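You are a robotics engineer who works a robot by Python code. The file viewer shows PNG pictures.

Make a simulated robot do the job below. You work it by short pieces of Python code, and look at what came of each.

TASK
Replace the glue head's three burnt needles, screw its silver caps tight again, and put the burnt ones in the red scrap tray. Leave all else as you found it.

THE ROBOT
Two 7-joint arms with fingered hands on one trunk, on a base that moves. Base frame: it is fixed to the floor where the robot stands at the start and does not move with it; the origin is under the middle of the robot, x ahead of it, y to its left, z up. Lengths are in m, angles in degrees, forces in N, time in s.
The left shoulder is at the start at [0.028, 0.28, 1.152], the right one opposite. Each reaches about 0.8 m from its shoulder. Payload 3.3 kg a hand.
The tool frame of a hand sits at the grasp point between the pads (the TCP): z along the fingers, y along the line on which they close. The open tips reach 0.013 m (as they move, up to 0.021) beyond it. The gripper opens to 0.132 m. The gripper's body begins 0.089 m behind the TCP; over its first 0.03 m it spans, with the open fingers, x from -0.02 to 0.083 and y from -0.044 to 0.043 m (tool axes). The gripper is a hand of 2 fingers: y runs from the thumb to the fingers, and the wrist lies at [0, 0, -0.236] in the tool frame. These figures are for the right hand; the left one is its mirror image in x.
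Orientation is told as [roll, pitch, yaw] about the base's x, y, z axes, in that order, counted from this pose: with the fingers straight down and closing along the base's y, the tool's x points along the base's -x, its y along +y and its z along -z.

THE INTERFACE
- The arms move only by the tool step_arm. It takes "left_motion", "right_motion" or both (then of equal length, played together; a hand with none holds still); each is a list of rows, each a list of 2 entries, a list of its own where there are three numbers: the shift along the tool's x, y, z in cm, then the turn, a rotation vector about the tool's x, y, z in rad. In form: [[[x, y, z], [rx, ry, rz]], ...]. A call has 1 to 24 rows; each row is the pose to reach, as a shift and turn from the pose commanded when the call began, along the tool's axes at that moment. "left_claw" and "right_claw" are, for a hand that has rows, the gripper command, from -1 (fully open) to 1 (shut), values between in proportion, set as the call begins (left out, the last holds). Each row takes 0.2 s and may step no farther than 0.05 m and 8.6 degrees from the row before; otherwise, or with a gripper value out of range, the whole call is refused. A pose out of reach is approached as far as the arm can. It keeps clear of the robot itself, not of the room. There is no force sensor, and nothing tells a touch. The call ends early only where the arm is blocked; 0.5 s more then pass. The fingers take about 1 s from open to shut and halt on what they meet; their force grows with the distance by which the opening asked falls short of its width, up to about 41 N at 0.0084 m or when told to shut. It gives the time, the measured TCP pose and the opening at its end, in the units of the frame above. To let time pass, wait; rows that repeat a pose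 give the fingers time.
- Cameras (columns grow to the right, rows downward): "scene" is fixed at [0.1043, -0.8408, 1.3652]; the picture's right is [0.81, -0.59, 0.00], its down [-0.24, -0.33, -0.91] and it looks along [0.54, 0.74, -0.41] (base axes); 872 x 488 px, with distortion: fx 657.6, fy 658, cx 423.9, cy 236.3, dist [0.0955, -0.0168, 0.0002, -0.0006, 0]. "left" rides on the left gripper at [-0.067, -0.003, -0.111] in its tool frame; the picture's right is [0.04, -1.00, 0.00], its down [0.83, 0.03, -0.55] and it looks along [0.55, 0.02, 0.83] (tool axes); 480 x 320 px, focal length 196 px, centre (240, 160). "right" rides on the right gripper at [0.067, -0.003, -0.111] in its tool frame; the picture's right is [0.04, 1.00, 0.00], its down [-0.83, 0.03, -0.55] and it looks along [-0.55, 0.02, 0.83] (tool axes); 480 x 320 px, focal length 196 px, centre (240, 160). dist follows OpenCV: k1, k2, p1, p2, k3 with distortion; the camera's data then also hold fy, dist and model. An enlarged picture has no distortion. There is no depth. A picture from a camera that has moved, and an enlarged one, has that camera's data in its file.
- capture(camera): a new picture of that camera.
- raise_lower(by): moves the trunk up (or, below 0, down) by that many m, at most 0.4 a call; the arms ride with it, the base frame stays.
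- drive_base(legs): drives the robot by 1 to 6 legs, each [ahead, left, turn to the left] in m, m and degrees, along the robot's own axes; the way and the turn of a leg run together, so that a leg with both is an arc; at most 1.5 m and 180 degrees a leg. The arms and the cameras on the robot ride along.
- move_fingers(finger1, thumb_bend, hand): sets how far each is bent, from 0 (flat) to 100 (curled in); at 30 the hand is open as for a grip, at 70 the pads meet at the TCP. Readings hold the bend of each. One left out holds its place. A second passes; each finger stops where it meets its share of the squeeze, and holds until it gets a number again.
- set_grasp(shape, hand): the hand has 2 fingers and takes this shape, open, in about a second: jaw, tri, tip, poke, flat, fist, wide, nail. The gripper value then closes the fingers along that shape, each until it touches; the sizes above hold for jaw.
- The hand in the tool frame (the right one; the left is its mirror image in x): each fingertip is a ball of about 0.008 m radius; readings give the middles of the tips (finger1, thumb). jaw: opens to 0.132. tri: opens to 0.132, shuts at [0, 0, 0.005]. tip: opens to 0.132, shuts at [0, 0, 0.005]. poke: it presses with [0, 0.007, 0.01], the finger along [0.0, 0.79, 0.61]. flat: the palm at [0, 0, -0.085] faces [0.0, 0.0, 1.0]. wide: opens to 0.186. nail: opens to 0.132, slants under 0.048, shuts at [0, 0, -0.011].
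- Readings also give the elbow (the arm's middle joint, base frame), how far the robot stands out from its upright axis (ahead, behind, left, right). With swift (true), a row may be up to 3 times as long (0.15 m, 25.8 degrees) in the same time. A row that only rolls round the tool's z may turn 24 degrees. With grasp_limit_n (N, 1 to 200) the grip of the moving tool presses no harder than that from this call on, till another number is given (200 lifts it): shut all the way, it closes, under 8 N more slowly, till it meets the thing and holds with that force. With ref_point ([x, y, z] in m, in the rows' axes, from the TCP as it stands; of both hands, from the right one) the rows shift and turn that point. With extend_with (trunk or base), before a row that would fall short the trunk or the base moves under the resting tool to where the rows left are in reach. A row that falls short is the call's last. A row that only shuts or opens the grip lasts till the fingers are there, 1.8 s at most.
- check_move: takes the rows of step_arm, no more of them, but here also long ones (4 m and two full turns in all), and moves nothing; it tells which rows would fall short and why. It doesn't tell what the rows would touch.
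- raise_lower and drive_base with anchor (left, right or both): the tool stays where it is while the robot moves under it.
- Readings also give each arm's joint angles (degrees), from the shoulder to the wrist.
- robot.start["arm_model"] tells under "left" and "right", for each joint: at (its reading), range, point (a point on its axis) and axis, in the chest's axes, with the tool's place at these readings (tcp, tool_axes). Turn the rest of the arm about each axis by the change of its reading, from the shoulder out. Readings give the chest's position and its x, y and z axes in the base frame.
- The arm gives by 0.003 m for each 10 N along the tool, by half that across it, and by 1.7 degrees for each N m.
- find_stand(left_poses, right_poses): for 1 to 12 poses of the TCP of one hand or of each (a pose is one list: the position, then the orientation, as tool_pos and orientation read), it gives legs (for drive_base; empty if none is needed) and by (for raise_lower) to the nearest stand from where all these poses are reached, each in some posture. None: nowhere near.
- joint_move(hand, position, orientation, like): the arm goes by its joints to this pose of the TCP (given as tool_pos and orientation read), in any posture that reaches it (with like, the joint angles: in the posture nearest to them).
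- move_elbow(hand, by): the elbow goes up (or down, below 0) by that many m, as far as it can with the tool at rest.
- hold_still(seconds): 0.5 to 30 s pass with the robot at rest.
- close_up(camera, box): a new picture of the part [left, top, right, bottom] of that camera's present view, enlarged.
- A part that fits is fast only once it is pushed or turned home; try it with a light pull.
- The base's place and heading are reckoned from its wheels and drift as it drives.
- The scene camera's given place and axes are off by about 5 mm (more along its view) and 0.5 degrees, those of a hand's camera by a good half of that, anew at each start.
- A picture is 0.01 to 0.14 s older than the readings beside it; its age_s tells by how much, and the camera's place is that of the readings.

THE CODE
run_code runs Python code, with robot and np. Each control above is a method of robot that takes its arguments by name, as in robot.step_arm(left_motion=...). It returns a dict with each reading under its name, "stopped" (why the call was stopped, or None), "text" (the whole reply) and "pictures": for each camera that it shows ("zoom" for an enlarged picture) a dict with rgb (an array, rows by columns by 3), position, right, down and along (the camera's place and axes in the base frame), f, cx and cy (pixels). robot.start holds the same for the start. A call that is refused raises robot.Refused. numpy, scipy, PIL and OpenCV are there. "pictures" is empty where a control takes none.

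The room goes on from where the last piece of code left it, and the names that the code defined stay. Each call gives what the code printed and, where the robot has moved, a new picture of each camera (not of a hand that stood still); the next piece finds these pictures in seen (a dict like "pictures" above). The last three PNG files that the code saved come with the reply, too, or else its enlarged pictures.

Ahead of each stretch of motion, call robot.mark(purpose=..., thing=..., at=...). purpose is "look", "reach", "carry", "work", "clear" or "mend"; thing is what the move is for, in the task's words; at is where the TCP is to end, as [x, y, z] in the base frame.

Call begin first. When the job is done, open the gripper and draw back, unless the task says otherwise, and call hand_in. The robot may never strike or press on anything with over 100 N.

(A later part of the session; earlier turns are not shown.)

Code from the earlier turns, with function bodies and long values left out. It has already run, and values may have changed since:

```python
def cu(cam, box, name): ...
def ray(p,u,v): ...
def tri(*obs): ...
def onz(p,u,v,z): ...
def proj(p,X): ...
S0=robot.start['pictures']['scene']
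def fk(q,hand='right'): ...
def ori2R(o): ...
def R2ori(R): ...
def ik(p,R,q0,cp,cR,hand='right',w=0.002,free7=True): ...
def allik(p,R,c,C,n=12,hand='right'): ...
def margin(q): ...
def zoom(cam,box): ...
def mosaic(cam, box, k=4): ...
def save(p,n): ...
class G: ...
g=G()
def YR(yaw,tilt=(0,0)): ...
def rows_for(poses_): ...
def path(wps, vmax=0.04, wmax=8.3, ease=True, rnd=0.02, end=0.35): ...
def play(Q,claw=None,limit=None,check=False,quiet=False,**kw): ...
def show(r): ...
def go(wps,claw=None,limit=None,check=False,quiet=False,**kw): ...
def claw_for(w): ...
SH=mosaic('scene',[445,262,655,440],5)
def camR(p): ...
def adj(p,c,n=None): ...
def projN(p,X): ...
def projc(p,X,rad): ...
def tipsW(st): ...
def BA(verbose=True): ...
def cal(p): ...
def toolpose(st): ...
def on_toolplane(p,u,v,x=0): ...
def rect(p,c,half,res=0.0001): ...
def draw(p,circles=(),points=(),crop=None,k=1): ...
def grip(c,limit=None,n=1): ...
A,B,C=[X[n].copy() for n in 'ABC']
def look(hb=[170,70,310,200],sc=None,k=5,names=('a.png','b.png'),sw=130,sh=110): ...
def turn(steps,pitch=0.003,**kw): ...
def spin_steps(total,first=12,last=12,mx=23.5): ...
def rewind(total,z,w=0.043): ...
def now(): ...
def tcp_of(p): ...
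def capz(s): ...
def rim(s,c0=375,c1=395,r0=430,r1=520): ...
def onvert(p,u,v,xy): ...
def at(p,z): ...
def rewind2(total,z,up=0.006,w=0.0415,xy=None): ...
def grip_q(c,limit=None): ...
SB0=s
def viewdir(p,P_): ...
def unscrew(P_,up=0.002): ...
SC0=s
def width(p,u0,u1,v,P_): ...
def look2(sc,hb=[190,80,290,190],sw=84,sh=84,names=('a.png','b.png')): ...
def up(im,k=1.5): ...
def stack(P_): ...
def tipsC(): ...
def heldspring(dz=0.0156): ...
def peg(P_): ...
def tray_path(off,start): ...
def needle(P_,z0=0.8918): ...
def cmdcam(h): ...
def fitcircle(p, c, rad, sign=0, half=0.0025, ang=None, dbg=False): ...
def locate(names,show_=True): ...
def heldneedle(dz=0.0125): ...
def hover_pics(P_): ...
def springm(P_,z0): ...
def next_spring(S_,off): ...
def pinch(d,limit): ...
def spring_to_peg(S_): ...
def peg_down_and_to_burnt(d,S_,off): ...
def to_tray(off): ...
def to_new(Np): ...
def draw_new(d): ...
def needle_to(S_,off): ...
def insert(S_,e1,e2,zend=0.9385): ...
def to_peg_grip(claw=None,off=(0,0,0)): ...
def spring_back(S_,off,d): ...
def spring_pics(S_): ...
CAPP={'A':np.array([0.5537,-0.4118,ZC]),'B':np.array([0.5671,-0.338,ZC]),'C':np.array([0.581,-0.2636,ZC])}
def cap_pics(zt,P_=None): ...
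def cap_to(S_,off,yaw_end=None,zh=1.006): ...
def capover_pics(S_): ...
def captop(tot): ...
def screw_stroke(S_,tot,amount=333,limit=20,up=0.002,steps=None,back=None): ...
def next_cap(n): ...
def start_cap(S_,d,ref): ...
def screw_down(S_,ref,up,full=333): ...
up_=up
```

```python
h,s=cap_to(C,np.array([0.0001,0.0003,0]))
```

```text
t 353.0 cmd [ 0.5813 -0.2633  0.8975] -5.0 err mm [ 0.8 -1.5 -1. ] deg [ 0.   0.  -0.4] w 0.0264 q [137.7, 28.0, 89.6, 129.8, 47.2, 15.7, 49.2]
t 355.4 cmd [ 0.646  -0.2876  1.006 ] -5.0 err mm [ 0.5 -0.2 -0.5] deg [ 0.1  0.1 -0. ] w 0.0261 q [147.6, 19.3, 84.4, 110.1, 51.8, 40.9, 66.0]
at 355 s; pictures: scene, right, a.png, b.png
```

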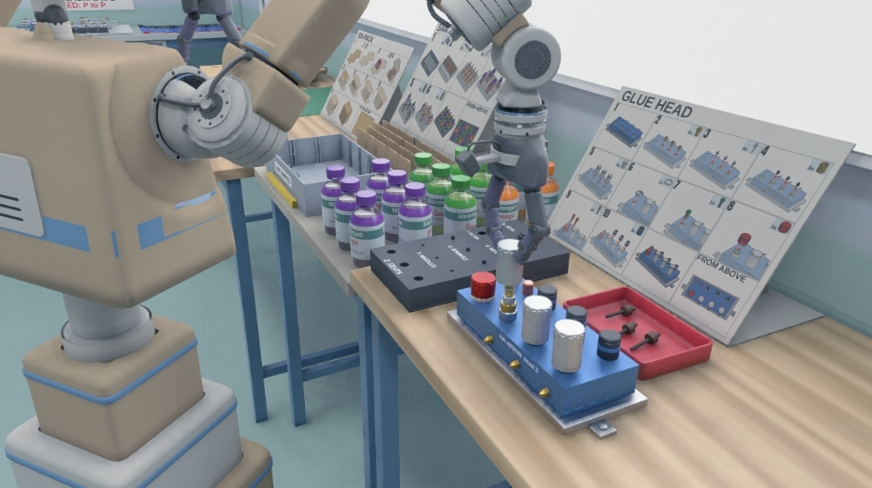

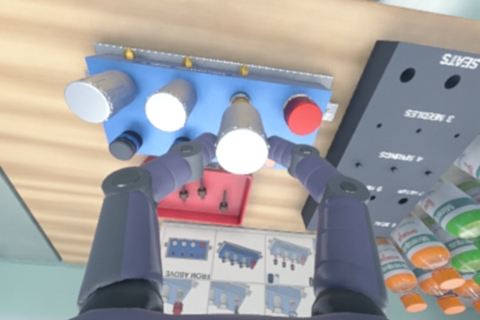

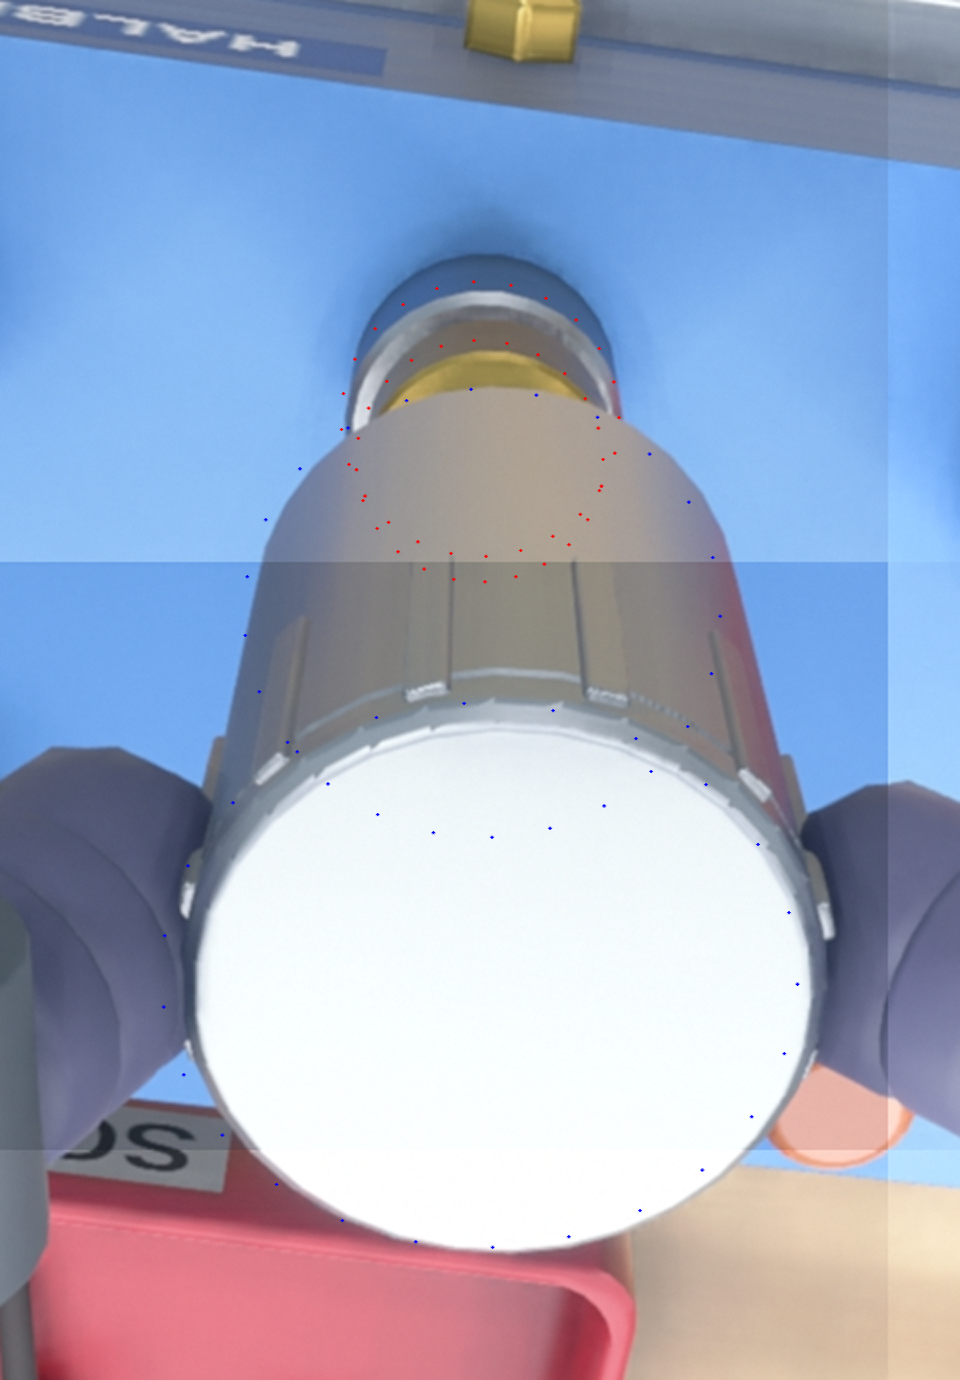

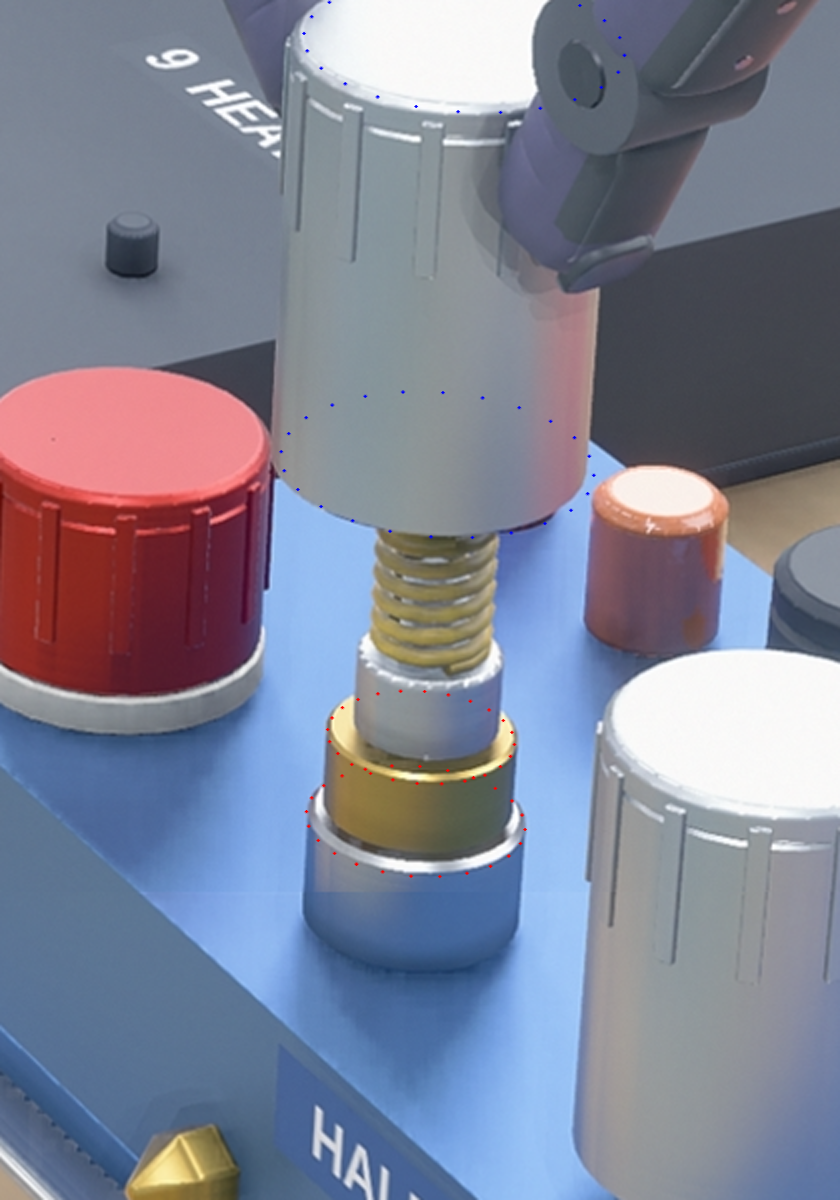

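```python
h,s=start_cap(C,[0.0004,-0.0011],SC0)
```

```text
t 357.3 cmd [ 0.6464 -0.2887  0.9595] -5.0 err mm [0.6 0.7 0.5] deg [ 0.1 -0.  -0. ] w 0.0259 q [142.9, 23.7, 88.5, 112.3, 50.1, 32.9, 64.0]
rim 451 tight 474
t 358.9 cmd [ 0.6464 -0.2887  0.9584] -105.0 err mm [-1.   0.2  0.1] deg [0.1 0.1 0. ] w 0.0258 q [153.5, 23.7, 95.7, 113.4, 33.2, 35.4, 159.5]
rim 453
at 359 s; pictures: scene, right, a.png, b.png
```

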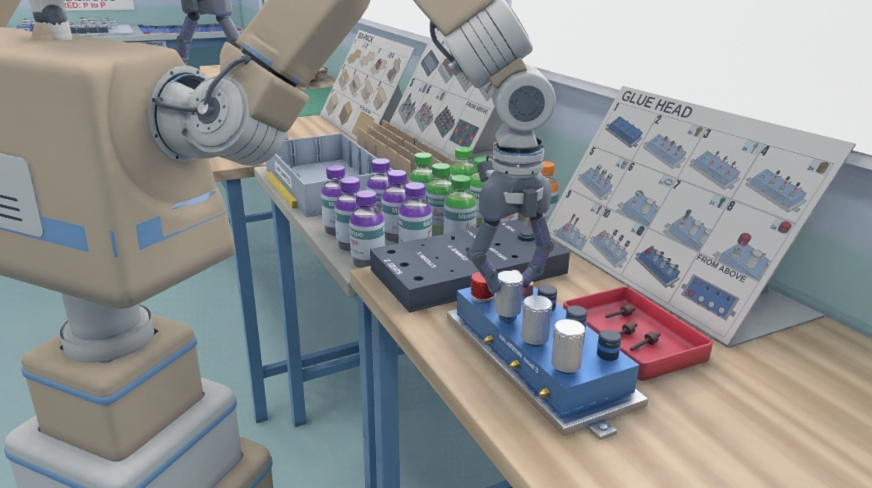

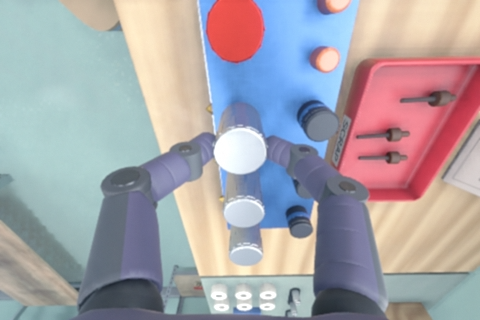

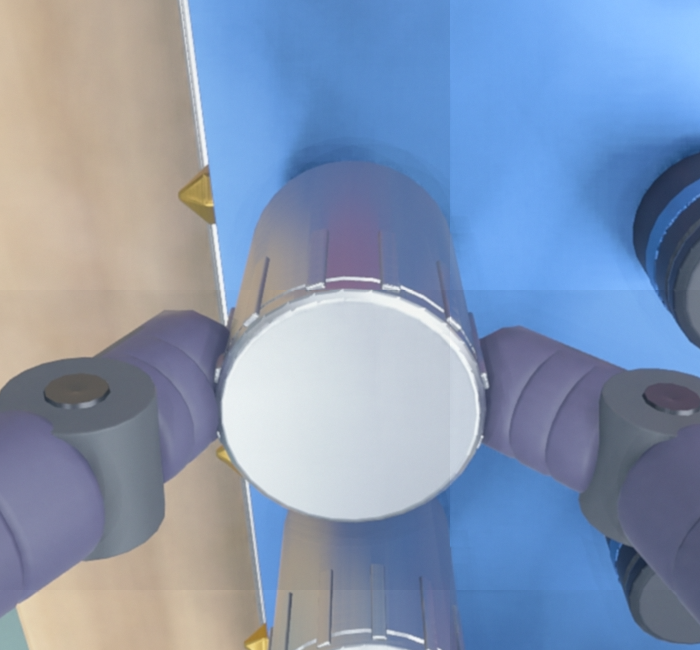

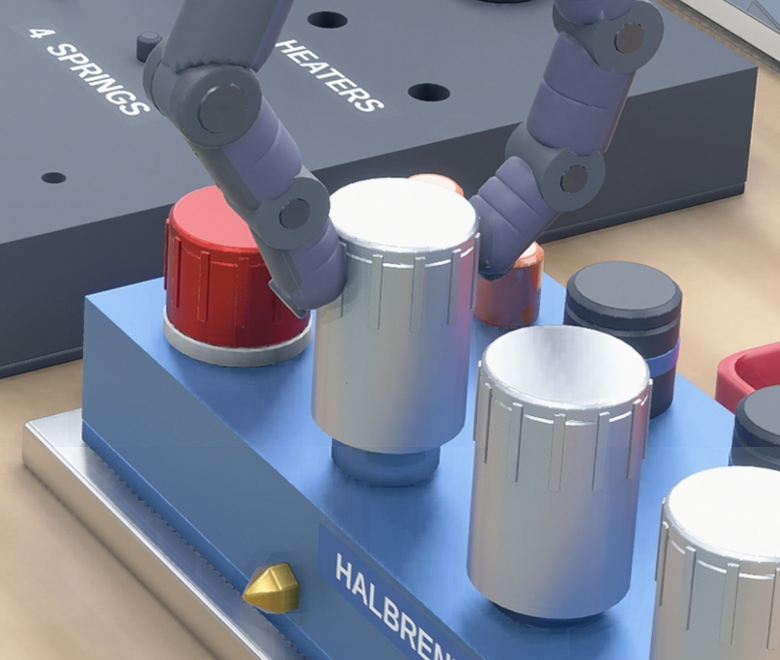

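```python
screw_down(C,SC0,0.005)
```

```text
t 363.7 cmd [ 0.6459 -0.2875  0.9616] 228.0 err mm [ 1.1 -0.3 -0.1] deg [-0.   0.1 -0. ] w 0.042 q [129.8, 25.0, 80.3, 110.8, 69.4, 28.2, -164.1]
t 364.9 cmd [ 0.6459 -0.2875  0.9616] 228.0 err mm [ 1.1 -0.5 -0.6] deg [-0.   0.1 -0.3] w 0.0288 q [129.8, 25.0, 80.4, 110.8, 69.3, 28.1, -163.9]
t 368.6 cmd [ 0.6459 -0.2875  0.9598] -105.0 err mm [-0.  -0.1 -1.8] deg [ 0.1  0.1 -0.2] w 0.028 q [156.1, 23.5, 97.2, 114.0, 29.1, 35.8, 158.3]
433 460 expected 459.3
t 373.1 cmd [ 0.6459 -0.2875  0.9598] 228.0 err mm [ 1.6 -0.3  0.5] deg [-0.1  0.1 -0.1] w 0.041 q [128.2, 25.4, 79.5, 110.2, 71.7, 27.5, -163.3]
t 374.5 cmd [ 0.6459 -0.2875  0.9598] 228.0 err mm [ 0.5 -1.6 -0.8] deg [-0.   0.3 -0.2] w 0.0294 q [128.2, 25.5, 79.6, 110.2, 71.6, 27.4, -163.1]
t 378.2 cmd [ 0.6459 -0.2875  0.9579] -105.0 err mm [ 2.  -0.4 -0.3] deg [ 0.2 -0.1 -0.4] w 0.0294 q [156.7, 24.0, 97.9, 114.0, 28.0, 35.5, 158.1]
766 467 expected 466.8
t 383.0 cmd [ 0.6459 -0.2875  0.9579] 233.0 err mm [ 1.2 -1.3 -0.5] deg [-0.2  0.1  0.1] w 0.0416 q [128.3, 25.5, 80.0, 110.6, 70.9, 27.2, -168.9]
t 384.3 cmd [ 0.6459 -0.2875  0.9579] 233.0 err mm [ 1.  -0.1 -1.9] deg [-0.1  0.1 -0.2] w 0.0294 q [128.3, 25.5, 80.1, 110.7, 70.8, 27.0, -168.9]
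t 388.1 cmd [ 0.6459 -0.2875  0.9562] -89.0 err mm [-0.6 -0.1 -0.4] deg [ 0.1 -0.1  0.2] w 0.0292 q [155.7, 24.0, 97.6, 114.4, 29.0, 34.6, 141.8]
1088 474 474
t 388.9 cmd [ 0.6459 -0.2875  0.9562] -103.0 err mm [-0.2 -6.  -1. ] deg [-0.5 -0.2  0.1] w 0.0287 q [157.0, 24.1, 98.3, 114.4, 26.6, 34.6, 155.0]
474
at 389 s; pictures: scene, right, a.png, b.png, c.png
```

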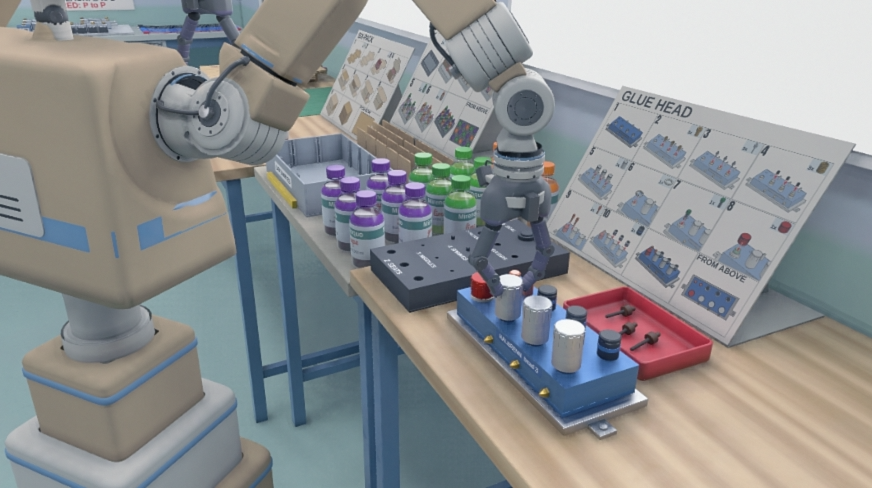

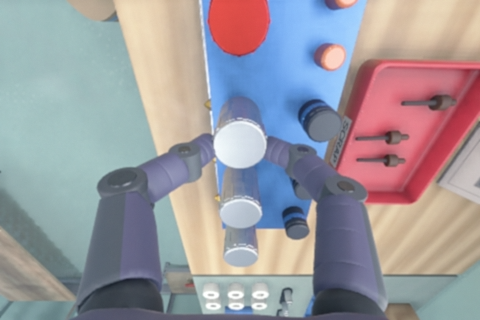

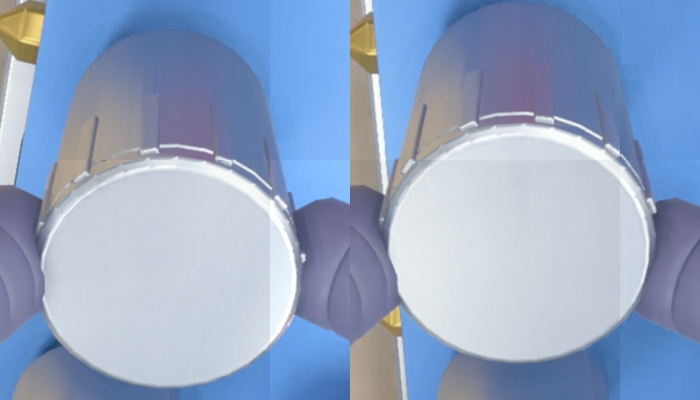

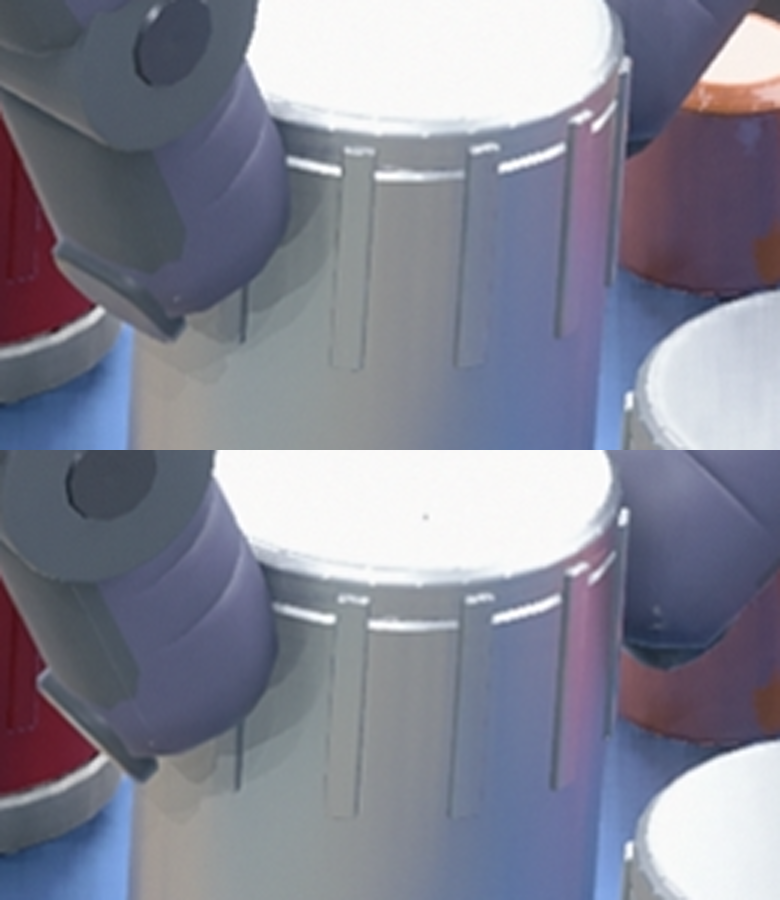

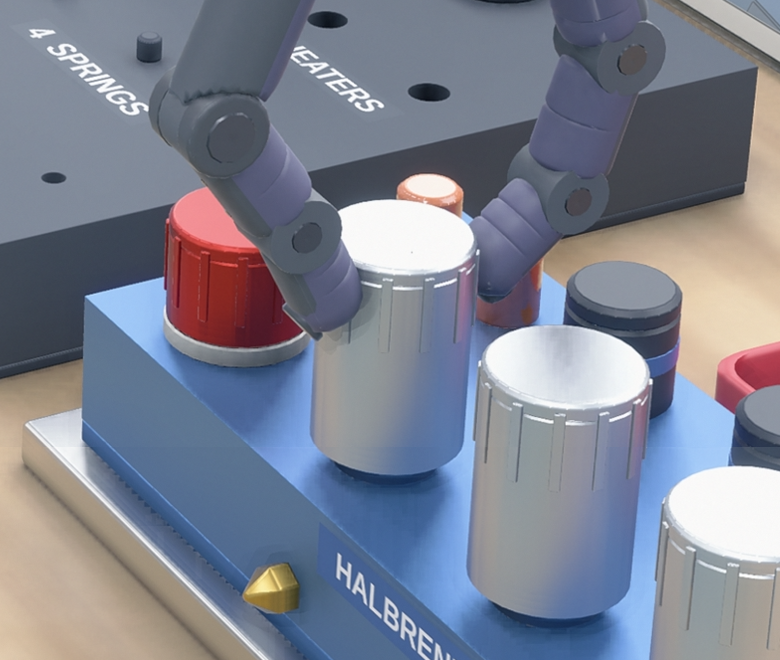

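```python
robot.mark(purpose='clear',thing='glue head',at=[0.61,-0.30,1.13])
grip(claw_for(0.05))
p0=g.P.copy()
r=go([(at(p0,1.0),g.yaw+8,0.02),([0.635,-0.292,1.06],g.yaw+24,0.035),([0.61,-0.30,1.13],g.yaw+45,0.035)],claw=-1.0,limit=200)
SF=mosaic('scene',[445,262,655,440],5)
save(np.hstack([SH['rgb'][:700,:900],SF['rgb'][:700,:900]]),'a.png')
f=robot.capture(camera='scene')['pictures']['scene']
save(np.vstack([S0['rgb'][60:,240:],f['rgb'][60:,240:]]),'b.png')
save(zoom('scene',[545,275,725,385]),'c.png')
```

```text
t 390.2 cmd [ 0.6459 -0.2875  0.9562] -103.0 err mm [ 0.3 -0.8  0.2] deg [ 0.1 -0.  -0.1] w 0.0507 q [157.1, 24.0, 98.4, 114.4, 26.7, 35.0, 155.3]
t 392.2 cmd [ 0.61 -0.3   1.13] -58.0 err mm [0.5 0.2 1.7] deg [-0.   0.2 -0.3] w 0.1308 q [164.5, 11.3, 76.6, 97.9, 54.6, 65.4, 124.2]
at 392 s; pictures: scene, right, a.png, b.png, c.png
```

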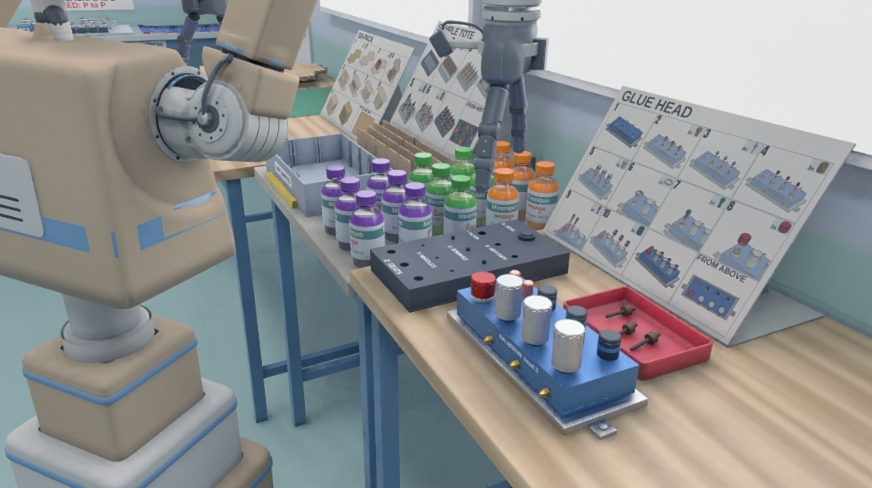

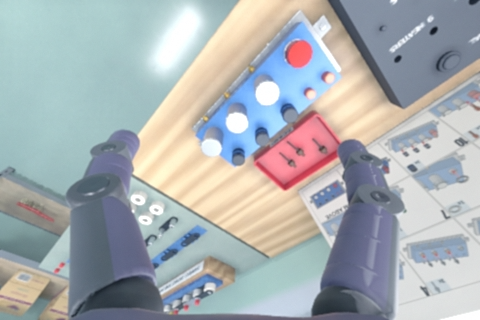

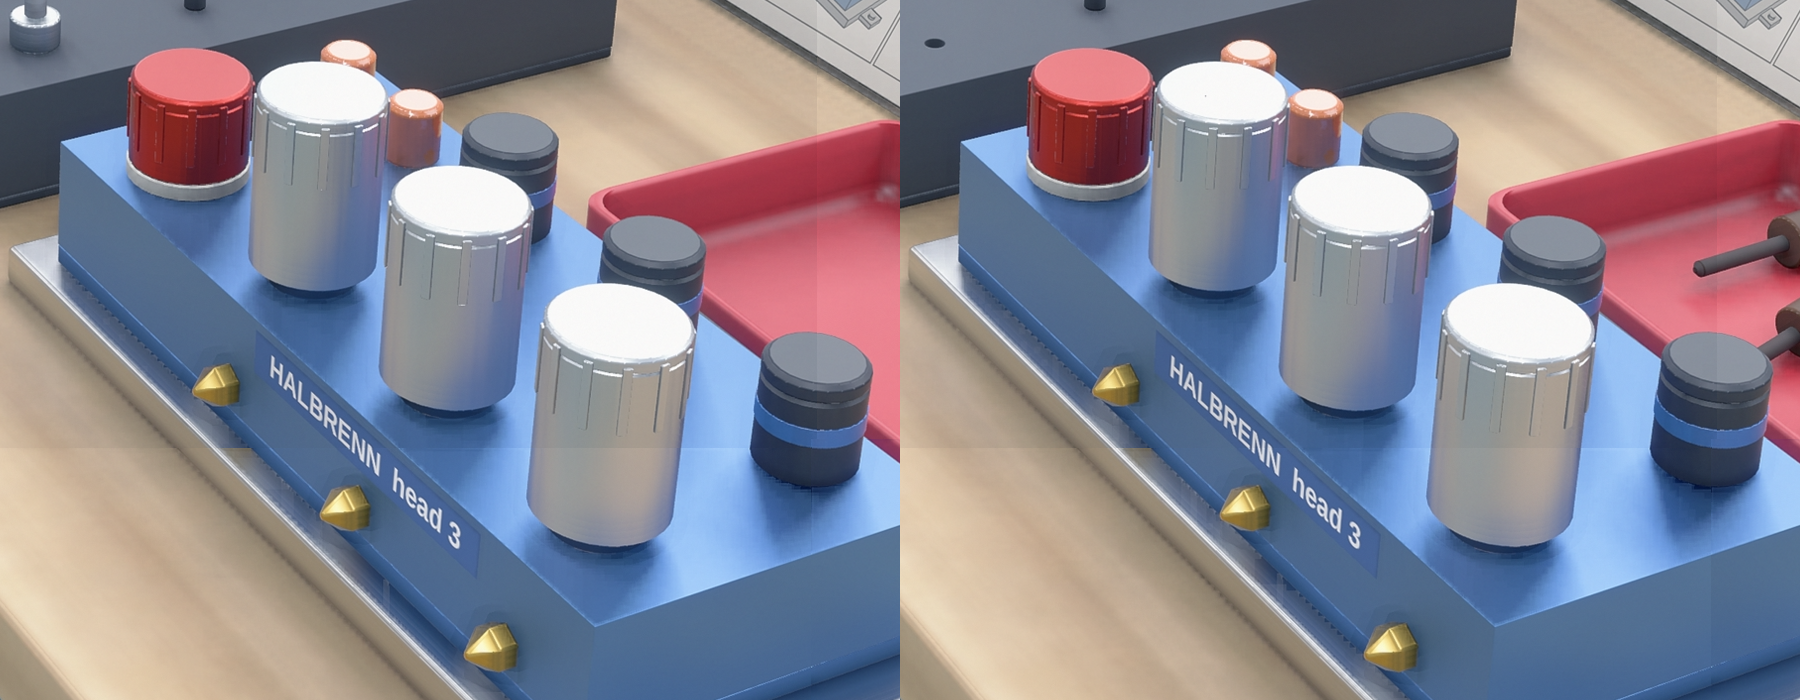

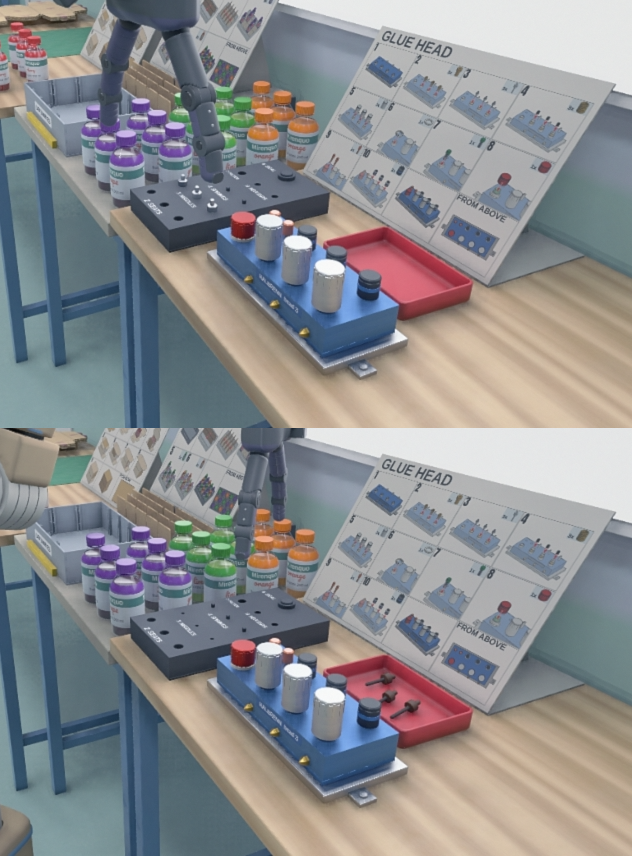

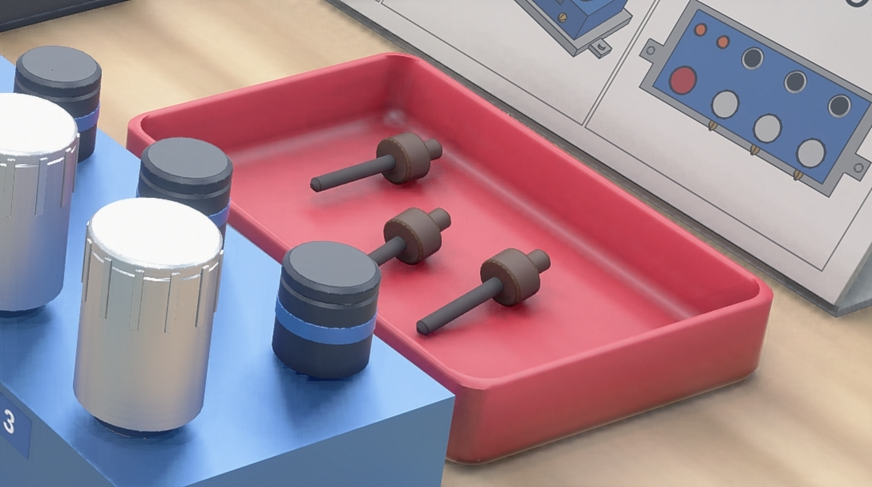

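Request:
hand_in()

```text
Handed in.
```

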